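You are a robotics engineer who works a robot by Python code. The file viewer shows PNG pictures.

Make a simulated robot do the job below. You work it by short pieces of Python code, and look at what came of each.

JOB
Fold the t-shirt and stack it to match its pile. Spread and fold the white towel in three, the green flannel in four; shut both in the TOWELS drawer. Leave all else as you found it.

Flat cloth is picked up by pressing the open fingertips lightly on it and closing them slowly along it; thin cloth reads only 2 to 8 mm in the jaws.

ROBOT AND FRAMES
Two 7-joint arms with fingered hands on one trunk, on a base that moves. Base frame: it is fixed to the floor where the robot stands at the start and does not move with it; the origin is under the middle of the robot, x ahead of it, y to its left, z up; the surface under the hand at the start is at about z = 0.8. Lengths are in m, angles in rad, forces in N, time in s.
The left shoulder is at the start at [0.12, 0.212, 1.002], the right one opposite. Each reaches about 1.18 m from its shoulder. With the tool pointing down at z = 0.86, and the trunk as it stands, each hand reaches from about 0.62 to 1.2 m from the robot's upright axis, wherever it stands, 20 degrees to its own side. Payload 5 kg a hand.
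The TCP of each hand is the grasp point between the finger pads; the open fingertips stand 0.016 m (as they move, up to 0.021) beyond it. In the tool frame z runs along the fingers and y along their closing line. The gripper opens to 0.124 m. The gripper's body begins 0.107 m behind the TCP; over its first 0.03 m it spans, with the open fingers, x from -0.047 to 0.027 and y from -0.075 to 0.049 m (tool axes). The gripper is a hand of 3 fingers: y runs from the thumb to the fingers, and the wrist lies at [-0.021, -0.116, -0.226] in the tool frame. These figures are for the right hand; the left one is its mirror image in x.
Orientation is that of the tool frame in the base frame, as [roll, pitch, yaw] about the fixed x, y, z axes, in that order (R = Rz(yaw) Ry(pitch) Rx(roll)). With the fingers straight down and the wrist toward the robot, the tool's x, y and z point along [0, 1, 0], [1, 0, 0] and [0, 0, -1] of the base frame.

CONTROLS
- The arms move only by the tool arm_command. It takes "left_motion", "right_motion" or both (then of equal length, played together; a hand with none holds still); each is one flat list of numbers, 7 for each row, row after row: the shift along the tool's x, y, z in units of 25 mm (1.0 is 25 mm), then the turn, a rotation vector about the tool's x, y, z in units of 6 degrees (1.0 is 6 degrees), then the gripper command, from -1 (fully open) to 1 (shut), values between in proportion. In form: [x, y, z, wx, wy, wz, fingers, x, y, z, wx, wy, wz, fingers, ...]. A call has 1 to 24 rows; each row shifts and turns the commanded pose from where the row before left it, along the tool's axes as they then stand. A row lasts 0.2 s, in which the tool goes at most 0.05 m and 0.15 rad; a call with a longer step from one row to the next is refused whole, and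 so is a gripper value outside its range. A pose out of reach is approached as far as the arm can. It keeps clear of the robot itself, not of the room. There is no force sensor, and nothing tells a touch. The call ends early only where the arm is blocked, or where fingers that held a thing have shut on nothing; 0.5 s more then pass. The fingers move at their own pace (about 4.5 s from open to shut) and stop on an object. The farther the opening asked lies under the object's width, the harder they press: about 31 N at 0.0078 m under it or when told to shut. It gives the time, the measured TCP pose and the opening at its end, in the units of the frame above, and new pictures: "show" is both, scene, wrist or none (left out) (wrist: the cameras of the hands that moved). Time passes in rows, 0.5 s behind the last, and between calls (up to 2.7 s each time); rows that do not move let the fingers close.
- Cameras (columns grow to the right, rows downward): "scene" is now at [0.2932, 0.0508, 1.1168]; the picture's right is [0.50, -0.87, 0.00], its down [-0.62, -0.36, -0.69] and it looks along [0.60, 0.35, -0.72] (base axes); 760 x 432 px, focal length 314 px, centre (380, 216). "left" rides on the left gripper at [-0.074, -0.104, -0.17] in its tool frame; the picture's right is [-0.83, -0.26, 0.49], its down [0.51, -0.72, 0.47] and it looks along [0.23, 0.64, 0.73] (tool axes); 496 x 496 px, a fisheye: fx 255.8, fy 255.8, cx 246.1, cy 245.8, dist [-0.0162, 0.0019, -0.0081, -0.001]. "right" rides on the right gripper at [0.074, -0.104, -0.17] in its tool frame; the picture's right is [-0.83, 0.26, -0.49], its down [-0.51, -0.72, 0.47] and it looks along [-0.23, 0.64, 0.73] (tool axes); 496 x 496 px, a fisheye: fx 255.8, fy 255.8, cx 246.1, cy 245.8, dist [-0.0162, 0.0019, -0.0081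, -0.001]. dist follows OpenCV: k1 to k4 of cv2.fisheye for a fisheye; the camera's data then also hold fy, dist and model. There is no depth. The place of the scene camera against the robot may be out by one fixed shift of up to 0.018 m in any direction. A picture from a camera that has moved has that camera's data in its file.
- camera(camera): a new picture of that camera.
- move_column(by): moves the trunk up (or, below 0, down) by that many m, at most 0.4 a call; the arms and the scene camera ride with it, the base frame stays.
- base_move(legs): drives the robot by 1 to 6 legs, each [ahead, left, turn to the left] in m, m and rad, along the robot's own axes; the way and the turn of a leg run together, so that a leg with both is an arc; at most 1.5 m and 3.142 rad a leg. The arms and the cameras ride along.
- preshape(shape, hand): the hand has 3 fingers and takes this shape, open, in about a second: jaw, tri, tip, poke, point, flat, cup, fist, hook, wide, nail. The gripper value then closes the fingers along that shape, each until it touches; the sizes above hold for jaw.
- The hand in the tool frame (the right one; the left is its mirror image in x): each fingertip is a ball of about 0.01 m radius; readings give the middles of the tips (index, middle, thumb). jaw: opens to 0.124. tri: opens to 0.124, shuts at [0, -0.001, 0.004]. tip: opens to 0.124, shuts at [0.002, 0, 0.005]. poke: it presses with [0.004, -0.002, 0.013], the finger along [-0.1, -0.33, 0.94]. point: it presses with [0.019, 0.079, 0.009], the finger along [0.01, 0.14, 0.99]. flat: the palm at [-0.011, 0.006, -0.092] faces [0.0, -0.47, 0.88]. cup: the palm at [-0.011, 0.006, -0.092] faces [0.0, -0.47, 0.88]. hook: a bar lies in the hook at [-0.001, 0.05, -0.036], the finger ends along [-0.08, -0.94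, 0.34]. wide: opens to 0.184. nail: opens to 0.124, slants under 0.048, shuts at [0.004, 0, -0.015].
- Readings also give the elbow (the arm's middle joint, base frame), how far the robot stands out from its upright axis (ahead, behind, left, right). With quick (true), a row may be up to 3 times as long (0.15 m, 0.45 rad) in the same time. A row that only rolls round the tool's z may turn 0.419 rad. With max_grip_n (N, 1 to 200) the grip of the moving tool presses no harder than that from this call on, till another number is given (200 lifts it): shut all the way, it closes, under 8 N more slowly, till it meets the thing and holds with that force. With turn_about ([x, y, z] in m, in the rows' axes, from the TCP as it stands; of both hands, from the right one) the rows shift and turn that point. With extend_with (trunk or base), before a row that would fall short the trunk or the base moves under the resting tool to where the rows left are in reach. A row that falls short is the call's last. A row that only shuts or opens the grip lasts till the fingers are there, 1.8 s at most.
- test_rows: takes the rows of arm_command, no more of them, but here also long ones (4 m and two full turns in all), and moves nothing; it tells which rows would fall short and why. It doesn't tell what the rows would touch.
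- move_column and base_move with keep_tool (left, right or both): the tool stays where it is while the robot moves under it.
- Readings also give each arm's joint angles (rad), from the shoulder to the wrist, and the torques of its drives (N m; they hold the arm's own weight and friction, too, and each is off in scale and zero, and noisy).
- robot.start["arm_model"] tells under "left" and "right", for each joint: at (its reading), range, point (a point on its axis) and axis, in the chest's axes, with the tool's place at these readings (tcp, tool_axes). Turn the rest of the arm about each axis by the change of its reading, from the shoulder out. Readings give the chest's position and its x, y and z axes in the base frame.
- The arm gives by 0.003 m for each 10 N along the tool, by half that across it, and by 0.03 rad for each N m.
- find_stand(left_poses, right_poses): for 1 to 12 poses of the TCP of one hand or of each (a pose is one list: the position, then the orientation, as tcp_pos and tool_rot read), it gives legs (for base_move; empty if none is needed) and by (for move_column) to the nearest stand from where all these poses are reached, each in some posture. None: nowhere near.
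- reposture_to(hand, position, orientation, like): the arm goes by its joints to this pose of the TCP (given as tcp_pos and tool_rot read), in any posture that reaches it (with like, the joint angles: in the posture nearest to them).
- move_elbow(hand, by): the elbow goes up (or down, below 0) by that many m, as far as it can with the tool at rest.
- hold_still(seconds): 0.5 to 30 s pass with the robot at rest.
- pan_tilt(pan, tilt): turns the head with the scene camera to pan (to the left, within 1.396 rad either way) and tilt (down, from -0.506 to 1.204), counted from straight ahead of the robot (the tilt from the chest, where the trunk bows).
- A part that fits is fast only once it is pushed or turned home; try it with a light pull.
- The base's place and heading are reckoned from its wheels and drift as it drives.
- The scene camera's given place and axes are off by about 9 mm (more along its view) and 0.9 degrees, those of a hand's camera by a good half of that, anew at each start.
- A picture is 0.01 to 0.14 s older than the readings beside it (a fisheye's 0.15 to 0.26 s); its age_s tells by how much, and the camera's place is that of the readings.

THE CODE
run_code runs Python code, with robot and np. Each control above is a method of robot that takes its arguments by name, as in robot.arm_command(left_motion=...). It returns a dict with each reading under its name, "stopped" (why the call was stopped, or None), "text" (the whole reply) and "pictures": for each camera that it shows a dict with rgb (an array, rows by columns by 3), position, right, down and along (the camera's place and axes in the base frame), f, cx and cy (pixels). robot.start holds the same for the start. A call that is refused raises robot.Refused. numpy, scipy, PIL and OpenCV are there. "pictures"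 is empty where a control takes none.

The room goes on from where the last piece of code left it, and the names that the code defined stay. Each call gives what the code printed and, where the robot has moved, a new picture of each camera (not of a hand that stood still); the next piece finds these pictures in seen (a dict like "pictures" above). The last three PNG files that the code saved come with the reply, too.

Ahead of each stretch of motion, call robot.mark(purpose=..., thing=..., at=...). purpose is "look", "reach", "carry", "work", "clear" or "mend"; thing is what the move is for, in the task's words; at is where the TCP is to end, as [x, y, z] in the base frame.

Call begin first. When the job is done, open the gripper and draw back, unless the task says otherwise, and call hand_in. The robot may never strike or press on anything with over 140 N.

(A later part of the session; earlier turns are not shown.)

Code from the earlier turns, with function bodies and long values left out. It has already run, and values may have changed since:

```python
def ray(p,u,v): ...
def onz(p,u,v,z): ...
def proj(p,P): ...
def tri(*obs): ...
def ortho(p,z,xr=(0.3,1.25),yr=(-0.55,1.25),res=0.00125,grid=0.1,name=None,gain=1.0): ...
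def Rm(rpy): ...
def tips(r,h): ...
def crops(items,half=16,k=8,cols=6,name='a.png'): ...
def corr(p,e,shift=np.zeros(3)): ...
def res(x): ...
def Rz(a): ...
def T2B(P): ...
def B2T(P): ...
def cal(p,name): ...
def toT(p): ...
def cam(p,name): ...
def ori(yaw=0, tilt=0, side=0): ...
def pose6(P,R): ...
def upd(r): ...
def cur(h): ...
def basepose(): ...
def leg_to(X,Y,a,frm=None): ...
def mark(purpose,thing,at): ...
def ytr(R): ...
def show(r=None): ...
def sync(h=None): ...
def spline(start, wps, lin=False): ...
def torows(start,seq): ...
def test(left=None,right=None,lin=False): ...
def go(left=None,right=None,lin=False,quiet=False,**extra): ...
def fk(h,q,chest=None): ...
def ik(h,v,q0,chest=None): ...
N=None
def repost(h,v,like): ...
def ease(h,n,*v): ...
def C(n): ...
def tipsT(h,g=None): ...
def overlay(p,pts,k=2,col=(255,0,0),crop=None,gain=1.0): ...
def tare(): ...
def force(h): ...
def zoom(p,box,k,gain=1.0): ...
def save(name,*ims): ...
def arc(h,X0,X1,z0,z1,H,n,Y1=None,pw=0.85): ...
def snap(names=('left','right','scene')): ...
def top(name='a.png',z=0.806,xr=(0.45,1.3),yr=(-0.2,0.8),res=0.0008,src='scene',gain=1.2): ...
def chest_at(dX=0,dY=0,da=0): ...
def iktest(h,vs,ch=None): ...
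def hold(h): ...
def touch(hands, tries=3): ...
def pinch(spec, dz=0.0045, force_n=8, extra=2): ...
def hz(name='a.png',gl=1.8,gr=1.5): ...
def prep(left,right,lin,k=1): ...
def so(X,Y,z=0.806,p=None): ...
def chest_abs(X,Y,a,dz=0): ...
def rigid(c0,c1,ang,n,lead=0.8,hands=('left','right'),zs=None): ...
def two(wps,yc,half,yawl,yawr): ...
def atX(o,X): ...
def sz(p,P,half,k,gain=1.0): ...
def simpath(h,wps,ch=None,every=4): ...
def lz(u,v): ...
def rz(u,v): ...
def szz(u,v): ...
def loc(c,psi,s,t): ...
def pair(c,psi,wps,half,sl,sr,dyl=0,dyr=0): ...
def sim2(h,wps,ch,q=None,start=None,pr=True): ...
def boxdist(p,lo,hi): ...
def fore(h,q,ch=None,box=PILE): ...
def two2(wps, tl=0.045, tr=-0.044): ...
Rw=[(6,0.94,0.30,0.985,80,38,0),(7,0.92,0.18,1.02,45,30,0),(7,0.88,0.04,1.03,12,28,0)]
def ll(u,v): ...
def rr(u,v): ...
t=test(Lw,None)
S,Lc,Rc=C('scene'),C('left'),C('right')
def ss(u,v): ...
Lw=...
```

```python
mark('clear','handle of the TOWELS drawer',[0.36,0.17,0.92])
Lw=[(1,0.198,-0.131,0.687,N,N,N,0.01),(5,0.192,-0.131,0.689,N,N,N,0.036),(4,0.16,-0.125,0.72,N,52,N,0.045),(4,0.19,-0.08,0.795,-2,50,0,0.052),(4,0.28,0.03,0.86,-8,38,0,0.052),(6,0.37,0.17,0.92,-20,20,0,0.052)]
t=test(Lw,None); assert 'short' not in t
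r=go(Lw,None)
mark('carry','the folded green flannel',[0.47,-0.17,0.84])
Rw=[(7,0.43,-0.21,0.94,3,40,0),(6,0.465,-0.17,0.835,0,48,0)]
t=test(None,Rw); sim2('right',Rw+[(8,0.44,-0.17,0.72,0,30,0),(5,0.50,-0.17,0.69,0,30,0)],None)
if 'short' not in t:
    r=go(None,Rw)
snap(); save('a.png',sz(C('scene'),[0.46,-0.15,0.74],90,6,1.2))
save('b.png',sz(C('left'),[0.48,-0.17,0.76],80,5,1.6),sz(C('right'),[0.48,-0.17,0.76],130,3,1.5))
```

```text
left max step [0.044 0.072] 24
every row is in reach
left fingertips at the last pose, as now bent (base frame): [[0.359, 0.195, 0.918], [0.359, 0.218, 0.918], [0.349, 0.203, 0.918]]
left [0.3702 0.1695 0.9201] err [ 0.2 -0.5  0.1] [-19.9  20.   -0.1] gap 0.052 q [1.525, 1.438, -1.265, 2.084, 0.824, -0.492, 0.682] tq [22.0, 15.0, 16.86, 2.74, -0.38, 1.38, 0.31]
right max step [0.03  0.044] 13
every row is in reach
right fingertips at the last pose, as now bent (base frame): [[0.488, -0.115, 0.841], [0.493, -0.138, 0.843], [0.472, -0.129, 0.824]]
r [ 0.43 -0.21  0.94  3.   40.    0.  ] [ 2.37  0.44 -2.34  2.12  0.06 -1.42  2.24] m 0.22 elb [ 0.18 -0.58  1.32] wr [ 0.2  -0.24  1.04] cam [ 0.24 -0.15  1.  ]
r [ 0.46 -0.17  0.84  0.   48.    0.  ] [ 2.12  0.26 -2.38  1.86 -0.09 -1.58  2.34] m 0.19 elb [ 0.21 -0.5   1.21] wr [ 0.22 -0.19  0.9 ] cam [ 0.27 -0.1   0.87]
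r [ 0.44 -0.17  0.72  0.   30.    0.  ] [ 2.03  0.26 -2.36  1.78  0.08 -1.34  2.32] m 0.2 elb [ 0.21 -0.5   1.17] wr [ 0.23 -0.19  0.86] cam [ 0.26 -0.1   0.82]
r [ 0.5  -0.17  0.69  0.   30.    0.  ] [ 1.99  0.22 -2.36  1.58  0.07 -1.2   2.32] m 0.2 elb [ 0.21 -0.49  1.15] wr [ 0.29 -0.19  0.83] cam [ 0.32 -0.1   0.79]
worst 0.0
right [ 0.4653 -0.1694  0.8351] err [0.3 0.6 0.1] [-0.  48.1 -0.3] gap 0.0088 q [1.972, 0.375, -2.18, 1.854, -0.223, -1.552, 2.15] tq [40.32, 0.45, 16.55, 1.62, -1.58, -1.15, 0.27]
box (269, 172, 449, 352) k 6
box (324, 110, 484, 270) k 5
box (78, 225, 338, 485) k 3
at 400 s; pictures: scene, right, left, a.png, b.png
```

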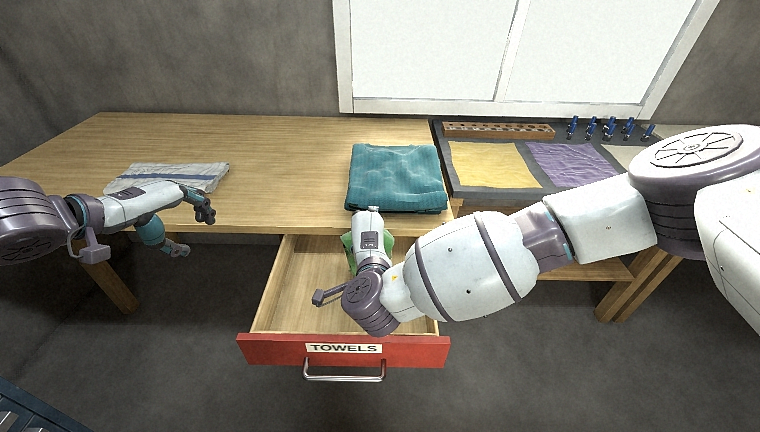

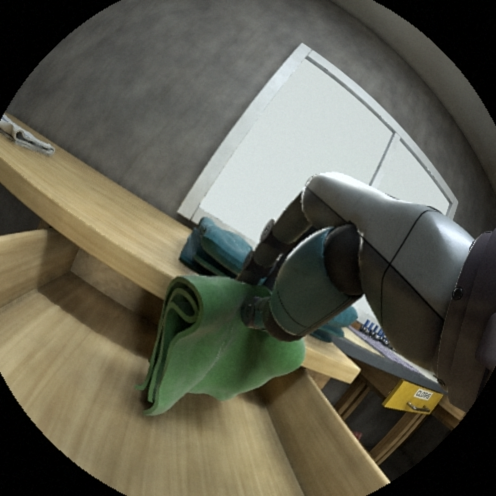

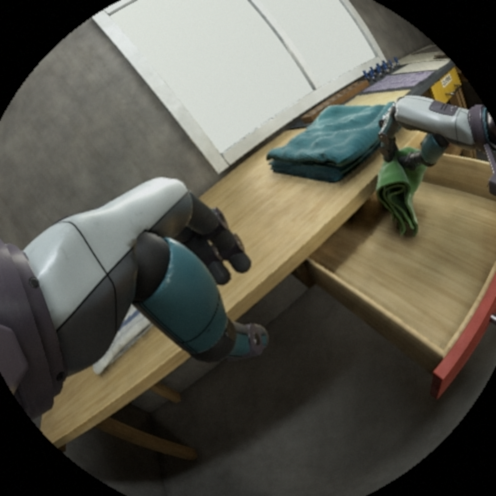

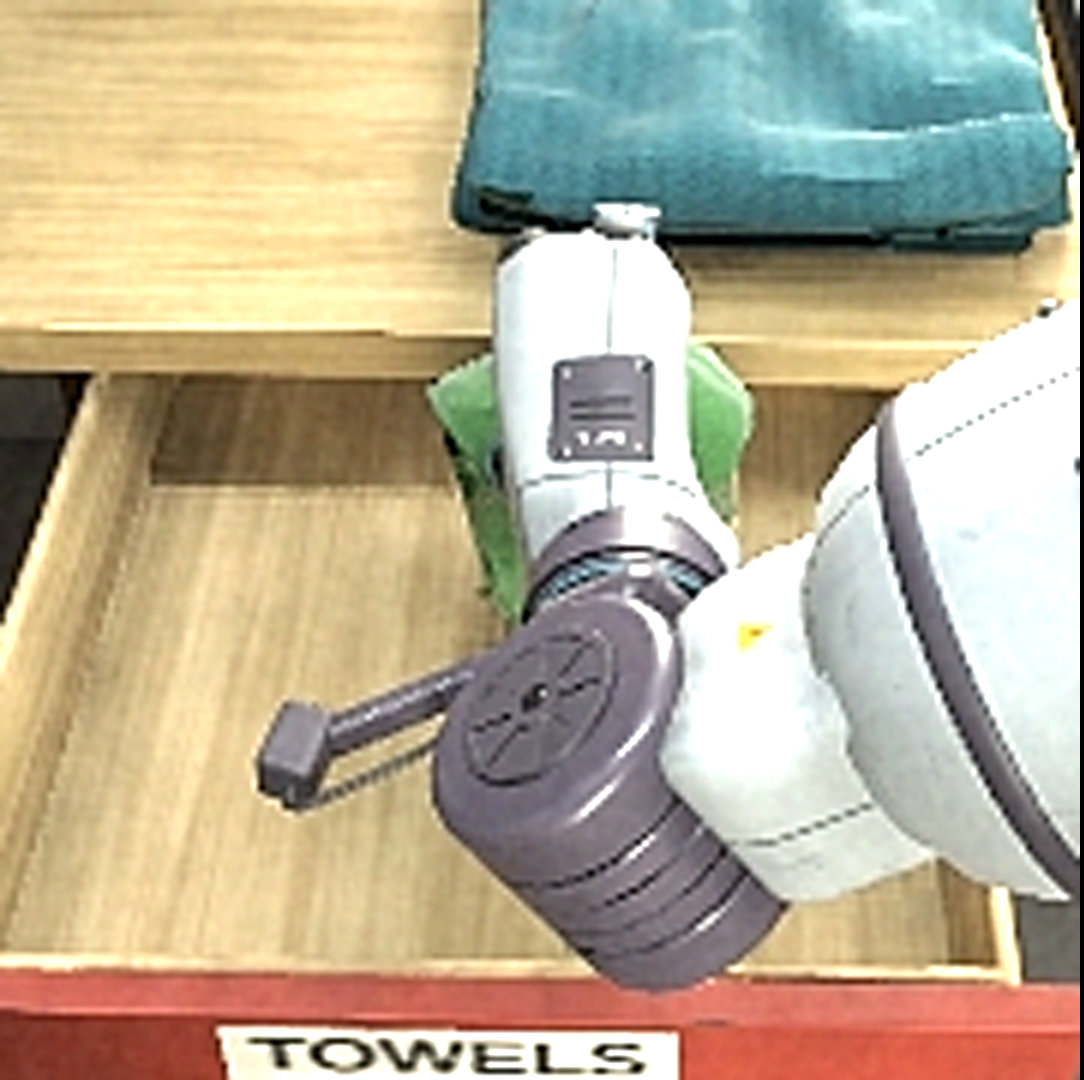

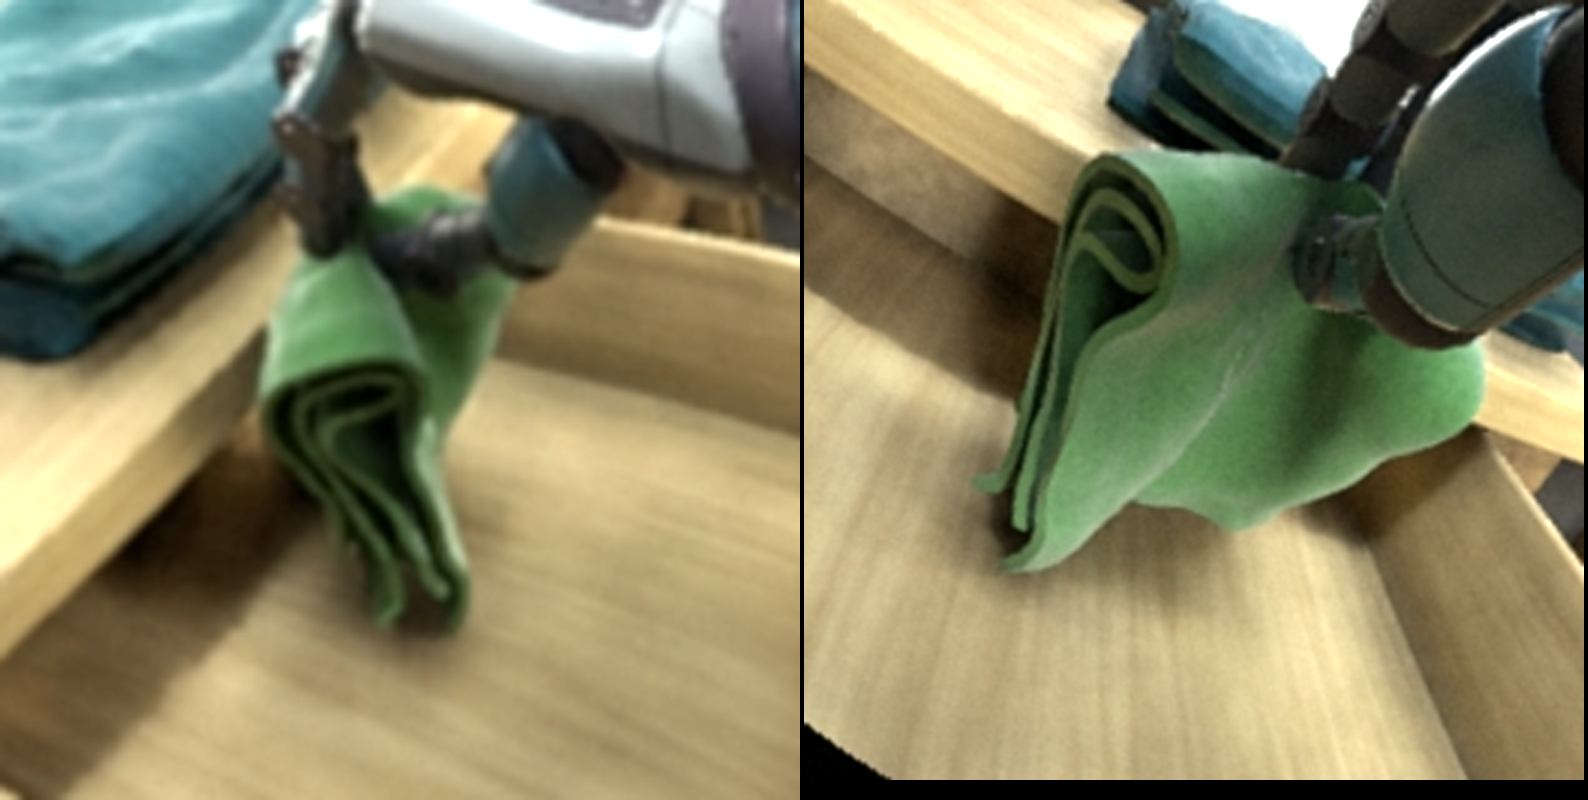

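```python
S,Lc,Rc=C('scene'),C('left'),C('right')
def ll(u,v): return (Lc,324+u/5,110+v/5)
def rr(u,v): return (Rc,78+(u-804)/3,225+v/3)
print('bottom layer corner',tri(ll(452,632),rr(1003,570)))
print('2nd',tri(ll(445,598),rr(1018,528)))
print('3rd',tri(ll(382,625),rr(975,483)))
print('fold left end',tri(ll(415,372),rr(1170,205)),tri(ll(268,395),rr(1080,175)))
for z in (0.66,0.665,0.67):
    print(z,'back wall',[onz(*rr(u,v),z).round(3) for u,v in [(810,165),(970,275)]],onz(Rc,72,272,z).round(3),'right wall',[onz(*rr(u,v),z).round(3) for u,v in [(1380,560),(1465,770)]])
print('right bottom corner', [atX(rr(1235,528),x) for x in (0.47,0.49,0.51)])
print('floor corner',tri((Lc,346,221),(Rc,72,272)) if False else '')
# floor height from the right wall's foot seen by both hand cameras
for z in (0.655,0.66,0.665,0.67): print(z,onz(*ll(700,405),z).round(3),onz(*rr(1420,660),z).round(3))
```

```text
bottom layer corner (array([ 0.459 , -0.1423,  0.6695]), [0.0011, 0.0011])
2nd (array([ 0.4555, -0.1382,  0.6946]), [0.0, 0.0])
3rd (array([ 0.4802, -0.1226,  0.684 ]), [0.0001, 0.0001])
fold left end (array([ 0.4246, -0.1201,  0.824 ]), [0.0042, 0.0042]) (array([ 0.4848, -0.106 ,  0.8064]), [0.0012, 0.0012])
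0.66 back wall [array([0.687, 0.032, 0.66 ]), array([ 0.675, -0.087,  0.66 ])] [0.695 0.055 0.66 ] right wall [array([ 0.559, -0.342,  0.66 ]), array([ 0.41 , -0.336,  0.66 ])]
0.665 back wall [array([0.677, 0.029, 0.665]), array([ 0.665, -0.088,  0.665])] [0.685 0.052 0.665] right wall [array([ 0.552, -0.336,  0.665]), array([ 0.407, -0.331,  0.665])]
0.67 back wall [array([0.667, 0.026, 0.67 ]), array([ 0.655, -0.088,  0.67 ])] [0.675 0.048 0.67 ] right wall [array([ 0.545, -0.33 ,  0.67 ]), array([ 0.403, -0.325,  0.67 ])]
right bottom corner [array([ 0.47 , -0.207,  0.719]), array([ 0.49 , -0.218,  0.704]), array([ 0.51 , -0.229,  0.689])]
floor corner 
0.655 [ 0.423 -0.339  0.655] [ 0.487 -0.345  0.655]
0.66 [ 0.42  -0.333  0.66 ] [ 0.482 -0.339  0.66 ]
0.665 [ 0.417 -0.327  0.665] [ 0.476 -0.334  0.665]
0.67 [ 0.414 -0.321  0.67 ] [ 0.471 -0.328  0.67 ]
at 400 s; pictures: none, as the robot has not moved
```

```python
mark('carry','the folded green flannel',[0.385,-0.17,0.735])
Rw=[(4,0.425,-0.17,0.812,0,45,0),(4,0.385,-0.17,0.772,0,36,0),(4,0.375,-0.17,0.735,0,27,0)]
t=test(None,Rw); assert 'short' not in t
r=go(None,Rw)
snap(); save('b.png',sz(C('left'),[0.44,-0.17,0.70],70,6,1.6),sz(C('right'),[0.44,-0.17,0.70],130,3.2,1.5))
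```

```text
right max step [0.016 0.045] 12
every row is in reach
right fingertips at the last pose, as now bent (base frame): [[0.4, -0.124, 0.736], [0.406, -0.147, 0.737], [0.38, -0.138, 0.728]]
right [ 0.3749 -0.1696  0.7347] err [-0.1  0.4 -0.3] [-0.2 26.9  0.3] gap 0.0075 q [1.901, 0.405, -2.159, 1.941, 0.019, -1.449, 2.107] tq [37.6, -0.4, 15.74, 3.93, -1.53, -0.8, 0.27]
box (356, 149, 496, 289) k 6
box (105, 152, 365, 412) k 3.2
at 403 s; pictures: scene, right, b.png
```

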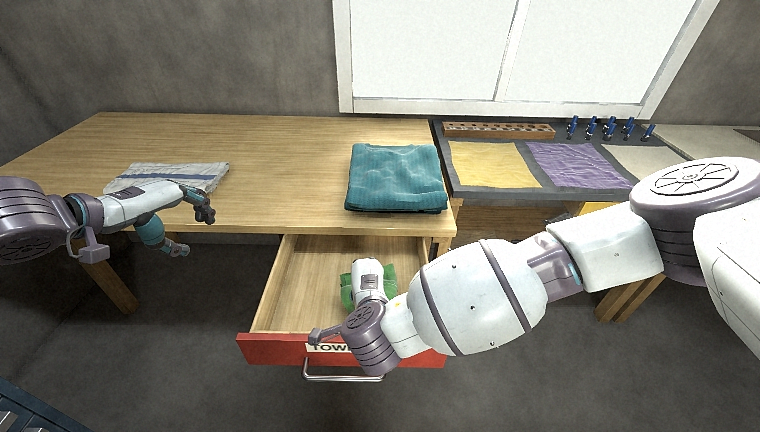

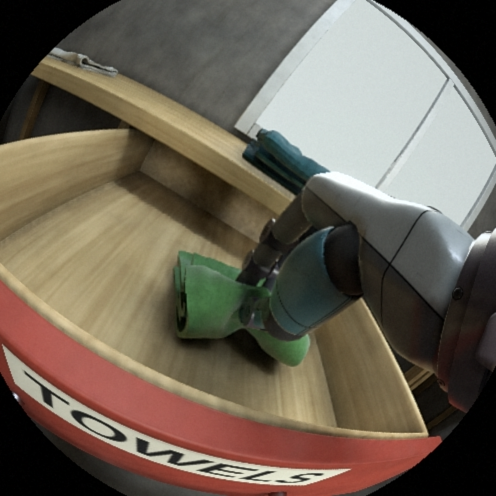

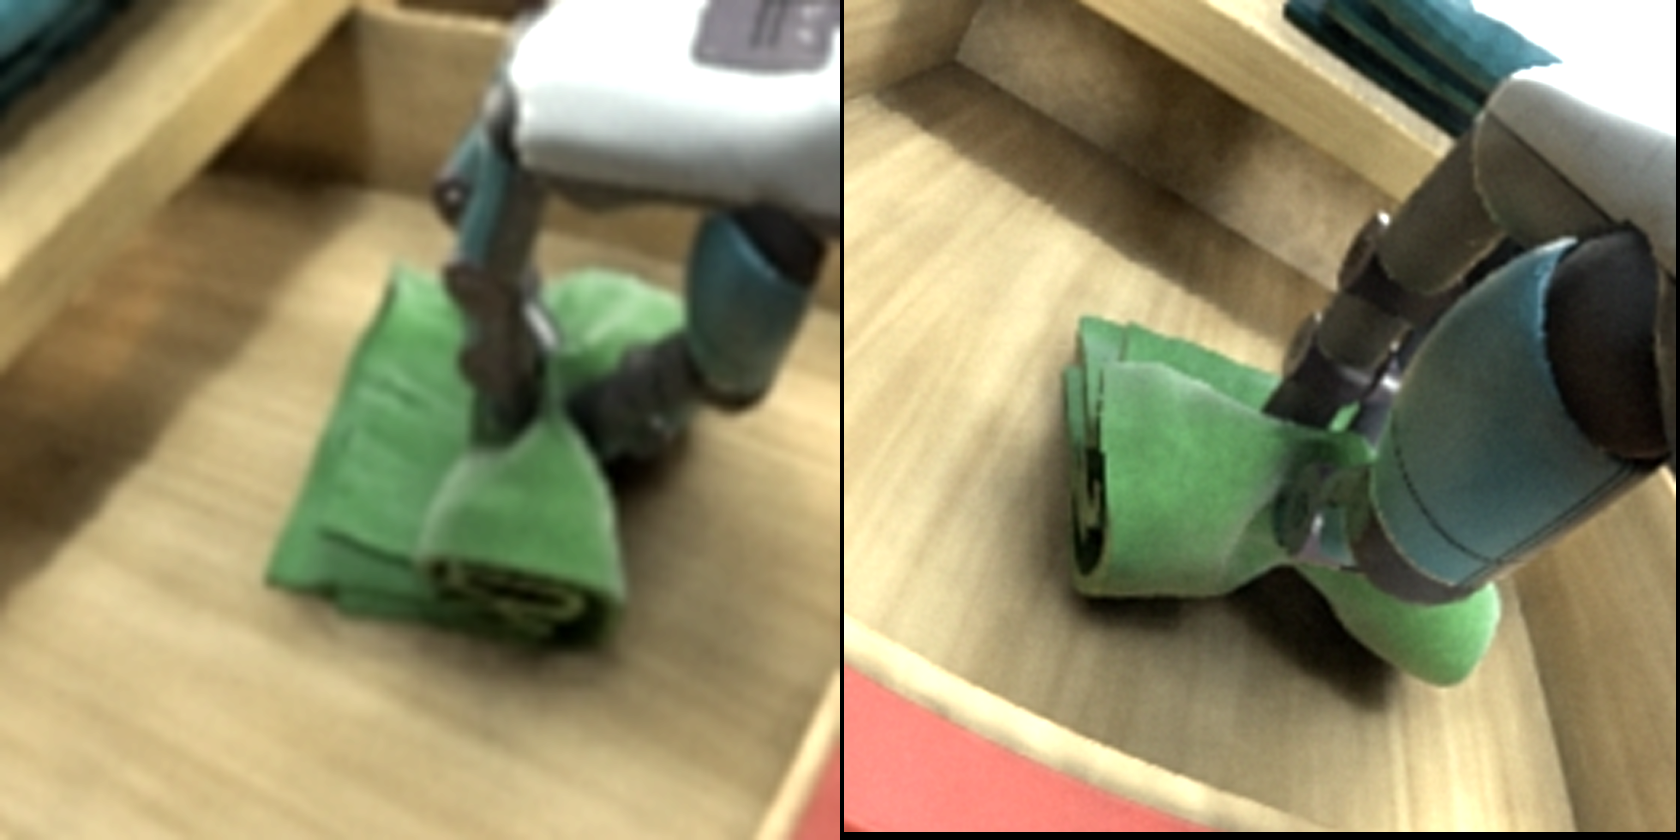

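```python
S,Lc,Rc=C('scene'),C('left'),C('right')
save('a.png',zoom(Lc,(392,185,472,265),11,2.0),zoom(Rc,(160,240,270,350),8,1.9))
def ll(u,v): return (Lc,356+u/6,149+v/6)
def rr(u,v): return (Rc,105+(u-844)/3.2,152+v/3.2)
print('inner corner',tri(ll(268,580),rr(1080,318)))
print('top corner',tri(ll(320,533),rr(1130,323)))
print('bottom corner',tri(ll(340,608),rr(1066,370)))
print('roll far',tri(ll(425,555),rr(1103,365)))
print('roll near',tri(ll(620,605),rr(1095,590)))
print('far right corner',onz(*ll(395,268),0.69))
```

```text
inner corner (array([ 0.4623, -0.0988,  0.6856]), [0.0007, 0.0007])
top corner (array([ 0.4471, -0.1135,  0.7015]), [0.0022, 0.0022])
bottom corner (array([ 0.4361, -0.1031,  0.6803]), [0.0005, 0.0005])
roll far (array([ 0.4022, -0.1106,  0.7116]), [0.0005, 0.0005])
roll near (array([ 0.3438, -0.1343,  0.6905]), [0.0023, 0.0023])
far right corner [ 0.499  -0.2516  0.69  ]
at 403 s; pictures: a.png
```

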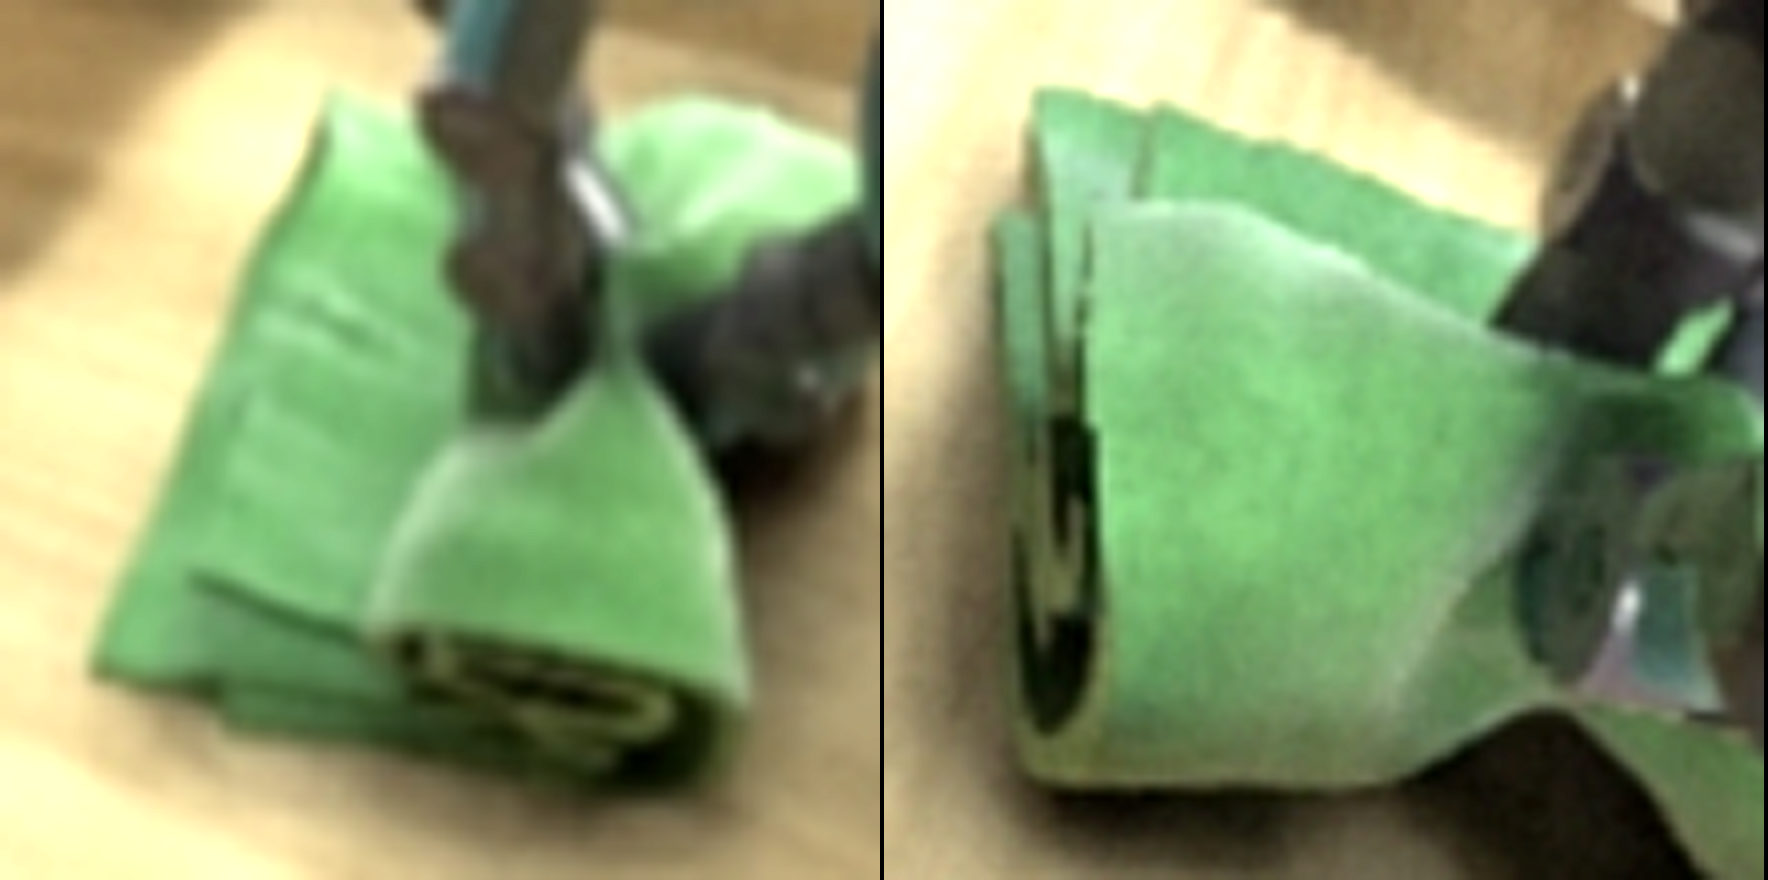

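```python
mark('carry','the folded green flannel',[0.348,-0.172,0.702])
Rw=[(3,0.356,-0.172,0.722,-4,21,0),(4,0.347,-0.173,0.701,-6,15,0)]
t=test(None,Rw); assert 'short' not in t
r=go(None,Rw)
snap(); S,Lc,Rc=C('scene'),C('left'),C('right')
save('a.png',sz(Lc,[0.41,-0.16,0.69],45,10,2.0),sz(Rc,[0.40,-0.17,0.69],100,4.5,1.7))
```

```text
right max step [0.009 0.047] 7
every row is in reach
right fingertips at the last pose, as now bent (base frame): [[0.374, -0.13, 0.7], [0.375, -0.155, 0.7], [0.35, -0.142, 0.695]]
right [ 0.3477 -0.1722  0.7034] err [0.7 0.8 2.4] [-6.1 15.3 -0.1] gap 0.0063 q [1.861, 0.4, -2.087, 1.922, 0.243, -1.442, 2.068] tq [34.07, -0.09, 14.14, 3.37, -0.55, -0.19, 0.18]
box (392, 186, 482, 276) k 10
box (144, 164, 344, 364) k 4.5
at 404 s; pictures: scene, right, a.png
```

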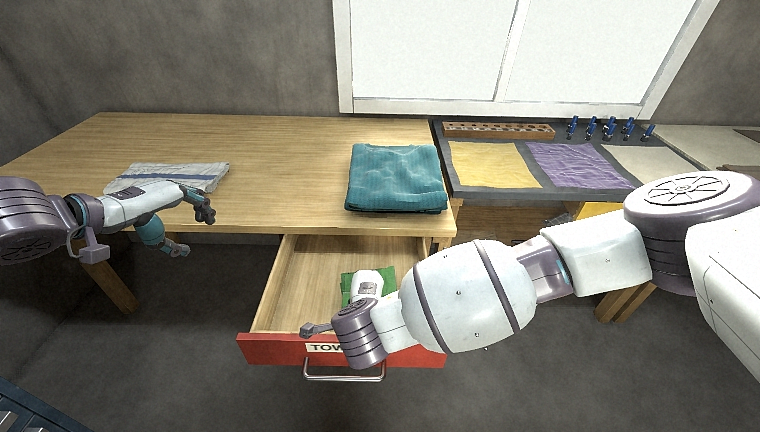

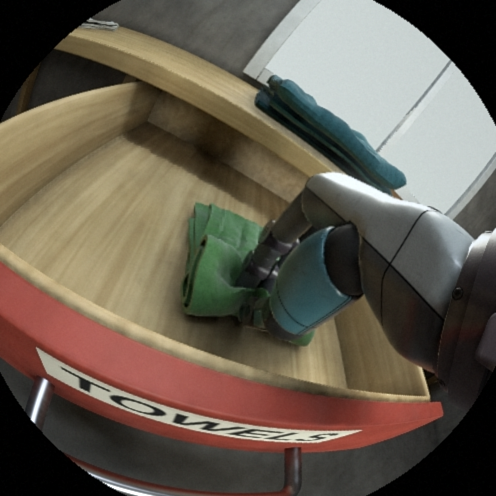

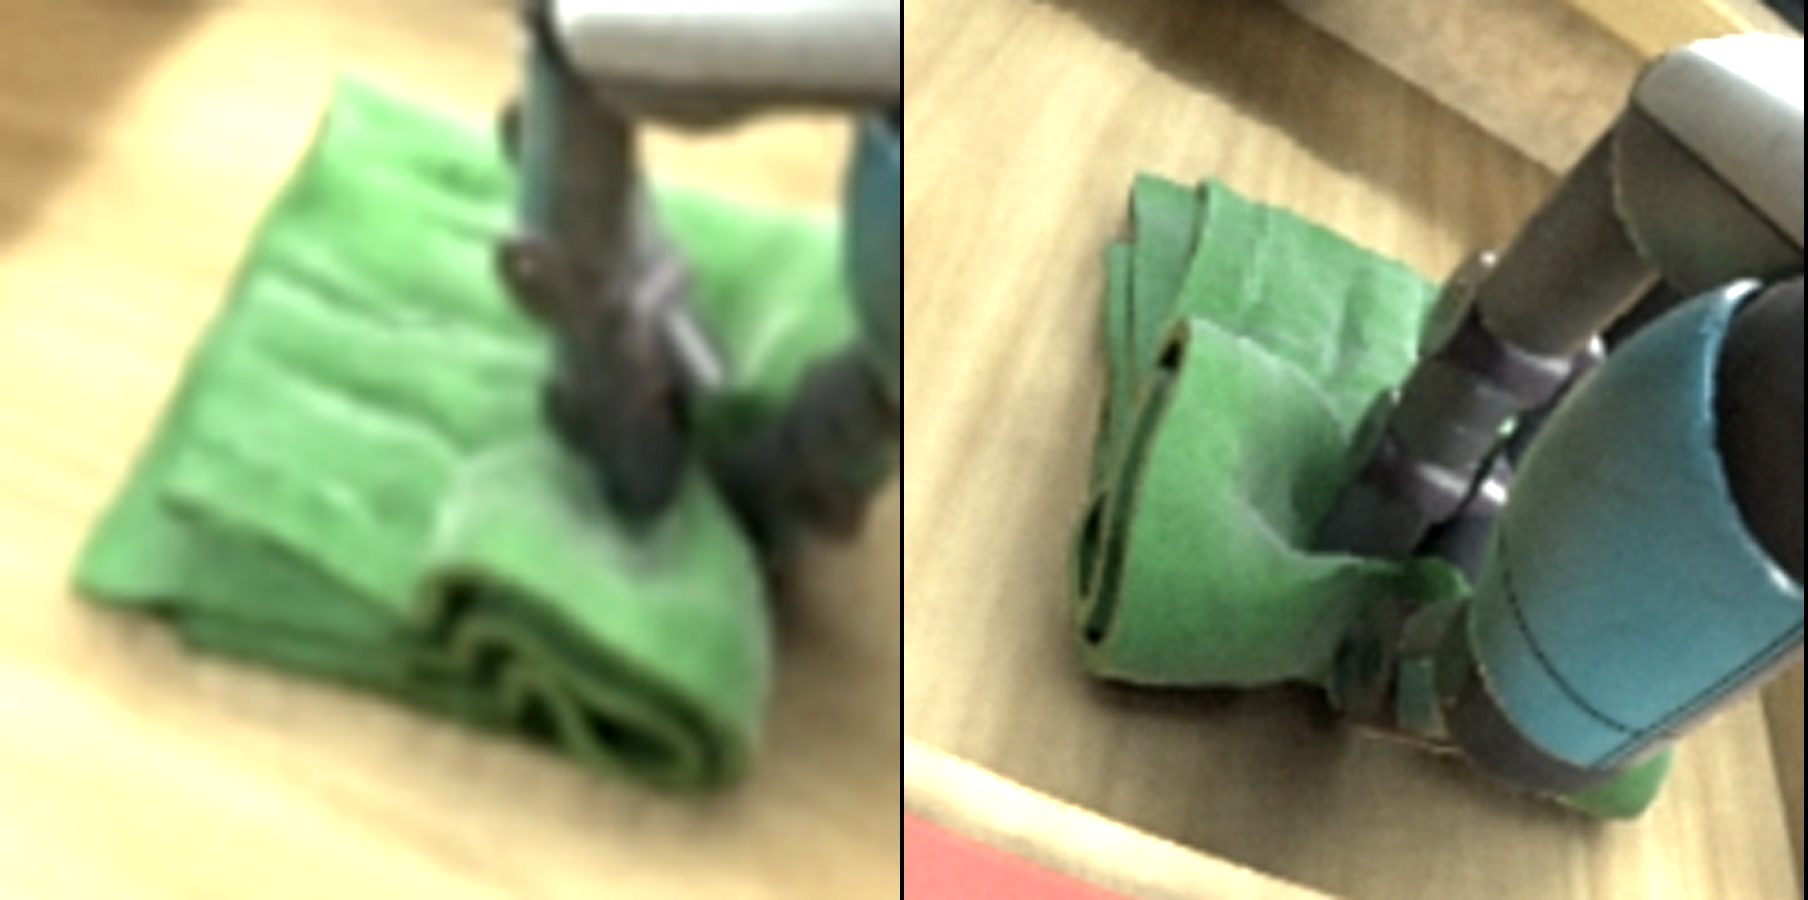

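```python
mark('clear','the folded green flannel',[0.39,-0.19,0.80])
Rw=[(5,0.347,-0.173,0.708,-6,7,0,0.03),(3,0.35,-0.174,0.745,-5,6,0,0.04),(5,0.39,-0.20,0.80,0,6,0,0.05)]
t=test(None,Rw); assert 'short' not in t
r=go(None,Rw)
snap(); S,Lc,Rc=C('scene'),C('left'),C('right')
save('a.png',sz(Lc,[0.41,-0.17,0.69],45,9,2.0),sz(Rc,[0.40,-0.17,0.69],100,4.05,1.7))
ortho(Rc,0.69,(0.28,0.56),(-0.31,-0.03),0.0004,0.02,'b.png',1.5)
```

```text
right max step [0.018 0.04 ] 13
every row is in reach
right fingertips at the last pose, as now bent (base frame): [[0.417, -0.151, 0.797], [0.421, -0.175, 0.797], [0.394, -0.167, 0.796]]
right [ 0.3903 -0.2002  0.7997] err [ 0.3 -0.2 -0.3] [ 0.   6.1 -0. ] gap 0.0485 q [2.051, 0.531, -2.005, 1.953, 0.56, -1.21, 1.784] tq [39.03, 0.83, 18.45, 2.09, -1.26, -0.17, 0.29]
box (394, 182, 484, 272) k 9
box (83, 215, 283, 415) k 4.05
at 407 s; pictures: scene, right, a.png, b.png
```

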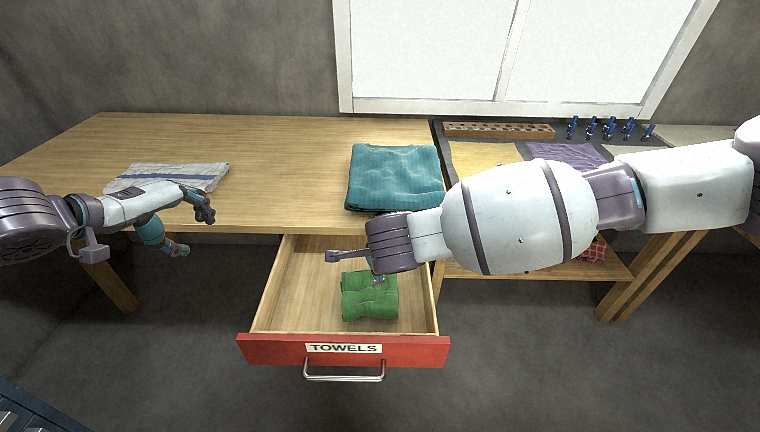

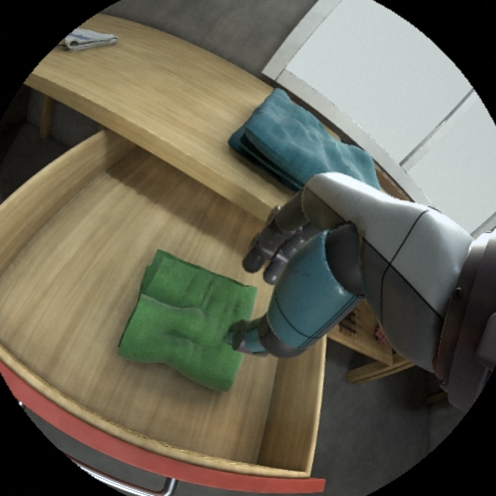

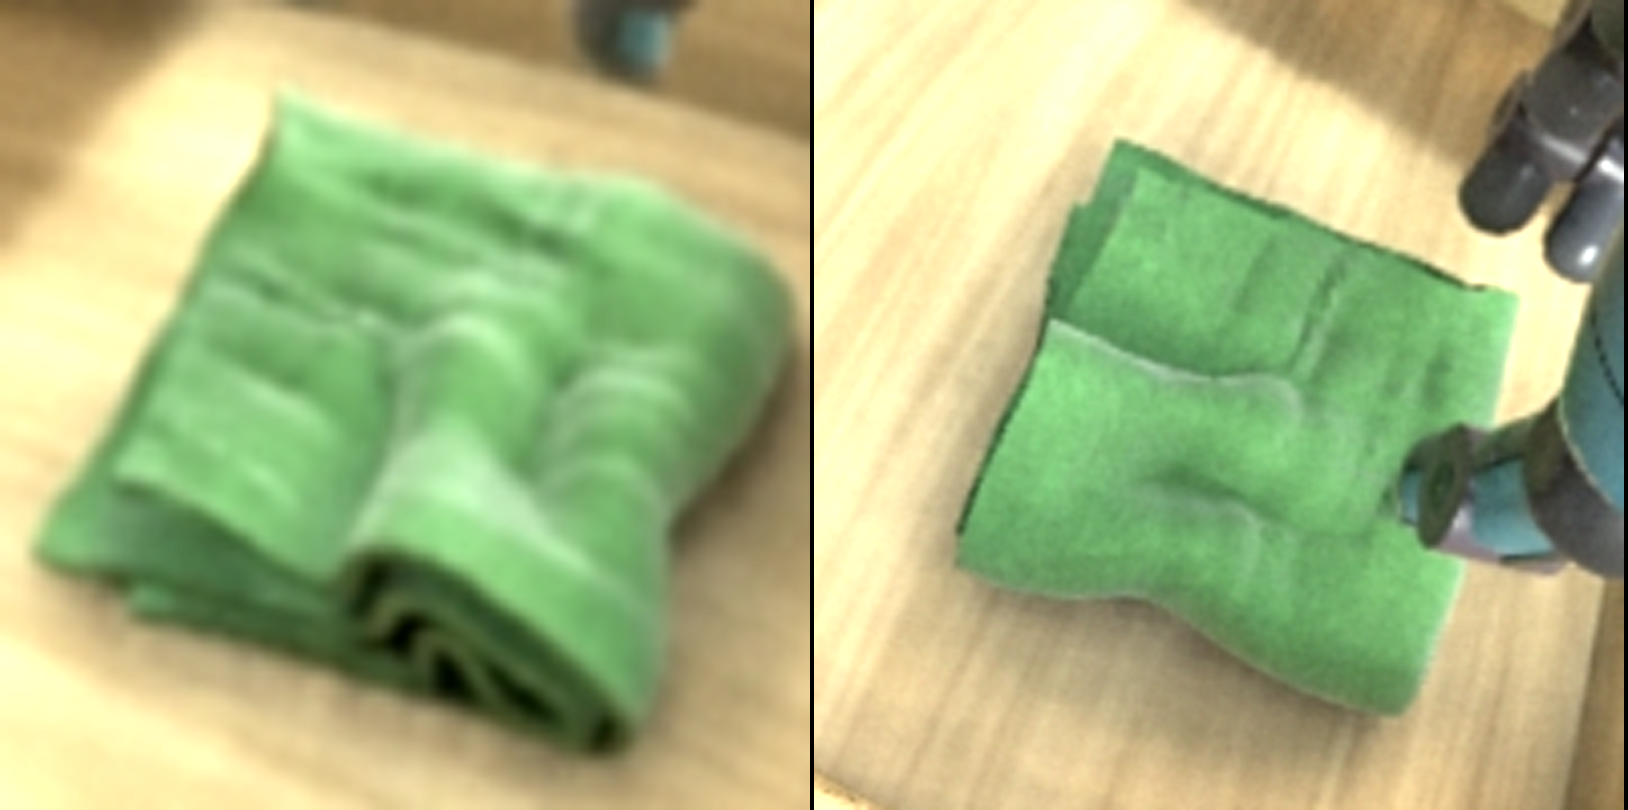

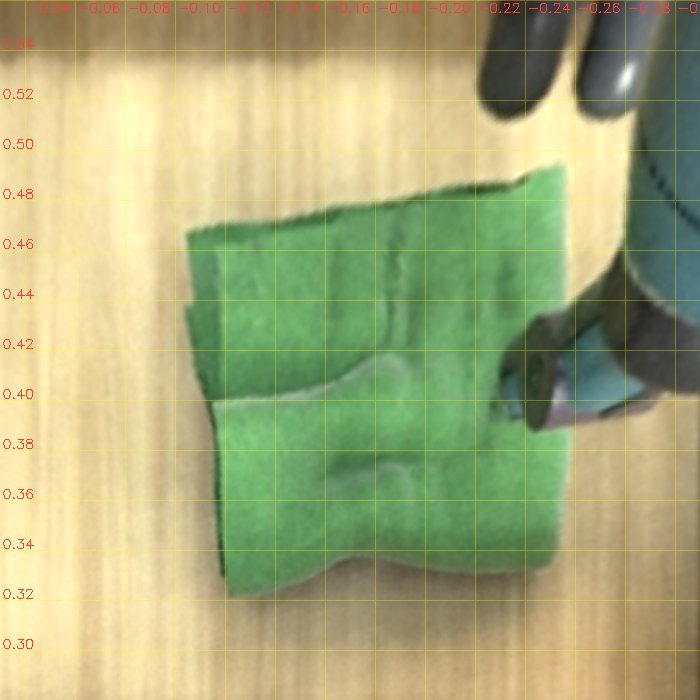

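```python
mark('mend','ridge in the folded green flannel',[0.39,-0.137,0.699])
Rw=[(5,0.39,-0.142,0.745,3,3,0,0.052),(4,0.389,-0.139,0.699,3,2,0,0.052)]
t=test(None,Rw); assert 'short' not in t
r=go(None,Rw); print(tipsT('right'))
snap(); S,Lc,Rc=C('scene'),C('left'),C('right')
save('a.png',sz(Lc,[0.41,-0.17,0.69],45,9,2.0),sz(Rc,[0.40,-0.15,0.69],100,4.05,1.7))
```

```text
right max step [0.02  0.021] 9
every row is in reach
right fingertips at the last pose, as now bent (base frame): [[0.433, -0.088, 0.695], [0.436, -0.111, 0.695], [0.365, -0.107, 0.695]]
right [ 0.3896 -0.1381  0.7038] err [0.6 0.9 4.8] [3.  2.3 0. ] gap 0.0517 q [1.929, 0.372, -2.037, 1.754, 0.548, -1.117, 1.782] tq [35.88, 1.12, 13.32, 1.28, 0.07, 0.1, 0.16]
[[ 0.4241 -0.1287  0.6999]
 [ 0.4248 -0.1523  0.6999]
 [ 0.3535 -0.1409  0.6997]]
box (394, 182, 484, 272) k 9
box (158, 199, 358, 399) k 4.05
at 410 s; pictures: scene, right, a.png
```

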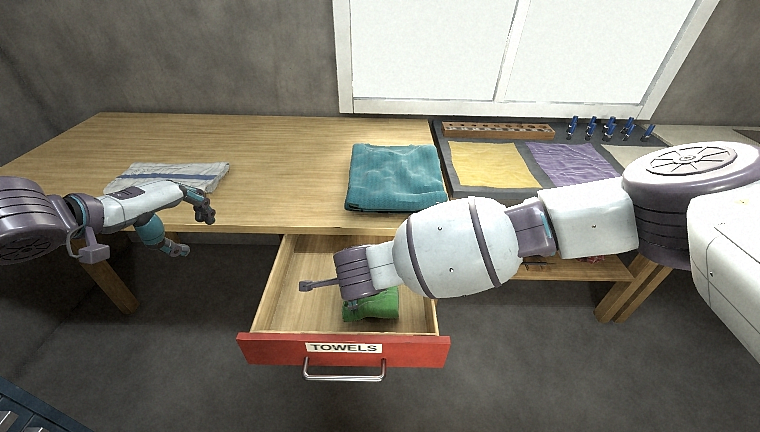

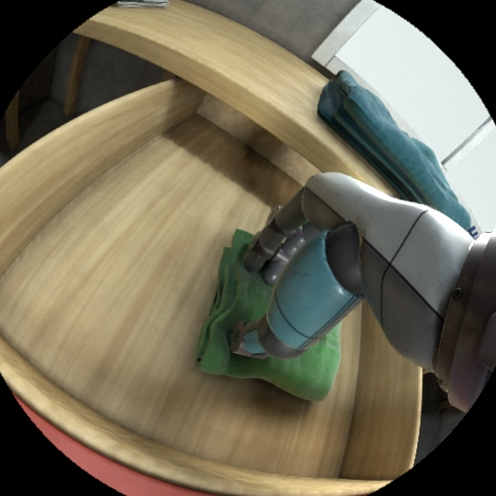

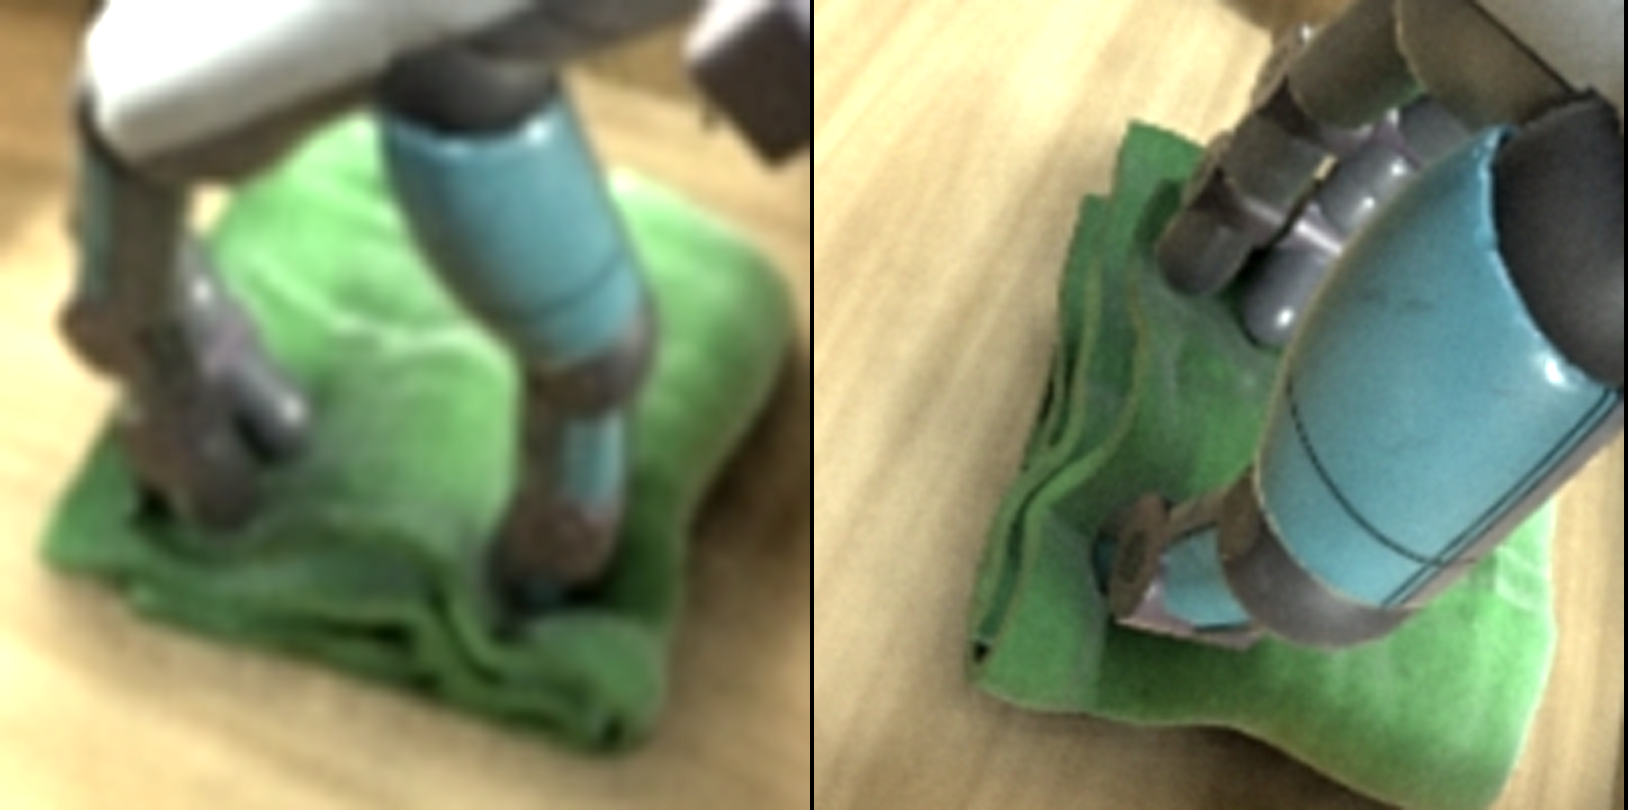

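```python
r=go(None,[(4,0.392,-0.139,0.7015,N,N,N,0.067),(1,)],lin=True)
mark('reach','the folded green flannel',[0.372,-0.178,0.74])
Rw=[(3,0.39,-0.142,0.738,N,4,N,0.067),(7,0.372,-0.178,0.742,4,8,0,0.02)]
t=test(None,Rw); assert 'short' not in t
r=go(None,Rw)
snap(); S,Lc,Rc=C('scene'),C('left'),C('right')
save('a.png',sz(Lc,[0.41,-0.17,0.69],45,9,2.0),sz(Rc,[0.40,-0.17,0.69],100,4.05,1.7))
```

```text
right [ 0.3927 -0.1378  0.7038] err [0.7 1.2 2.3] [2.9 2.2 0. ] gap 0.0687 q [1.93, 0.37, -2.033, 1.749, 0.553, -1.115, 1.775] tq [37.7, 0.3, 15.03, 1.55, -0.58, -0.09, 0.19]
right max step [0.016 0.012] 10
every row is in reach
right fingertips at the last pose, as now bent (base frame): [[0.426, -0.127, 0.743], [0.433, -0.15, 0.743], [0.35, -0.147, 0.734]]
right [ 0.3721 -0.1779  0.7417] err [ 0.1  0.1 -0.3] [ 4.   7.9 -0.1] gap 0.0303 q [1.965, 0.483, -2.051, 1.925, 0.408, -1.182, 1.834] tq [39.36, 0.53, 17.55, 2.78, -1.07, -0.15, 0.17]
box (394, 182, 484, 272) k 9
box (126, 194, 326, 394) k 4.05
at 414 s; pictures: scene, right, a.png
```

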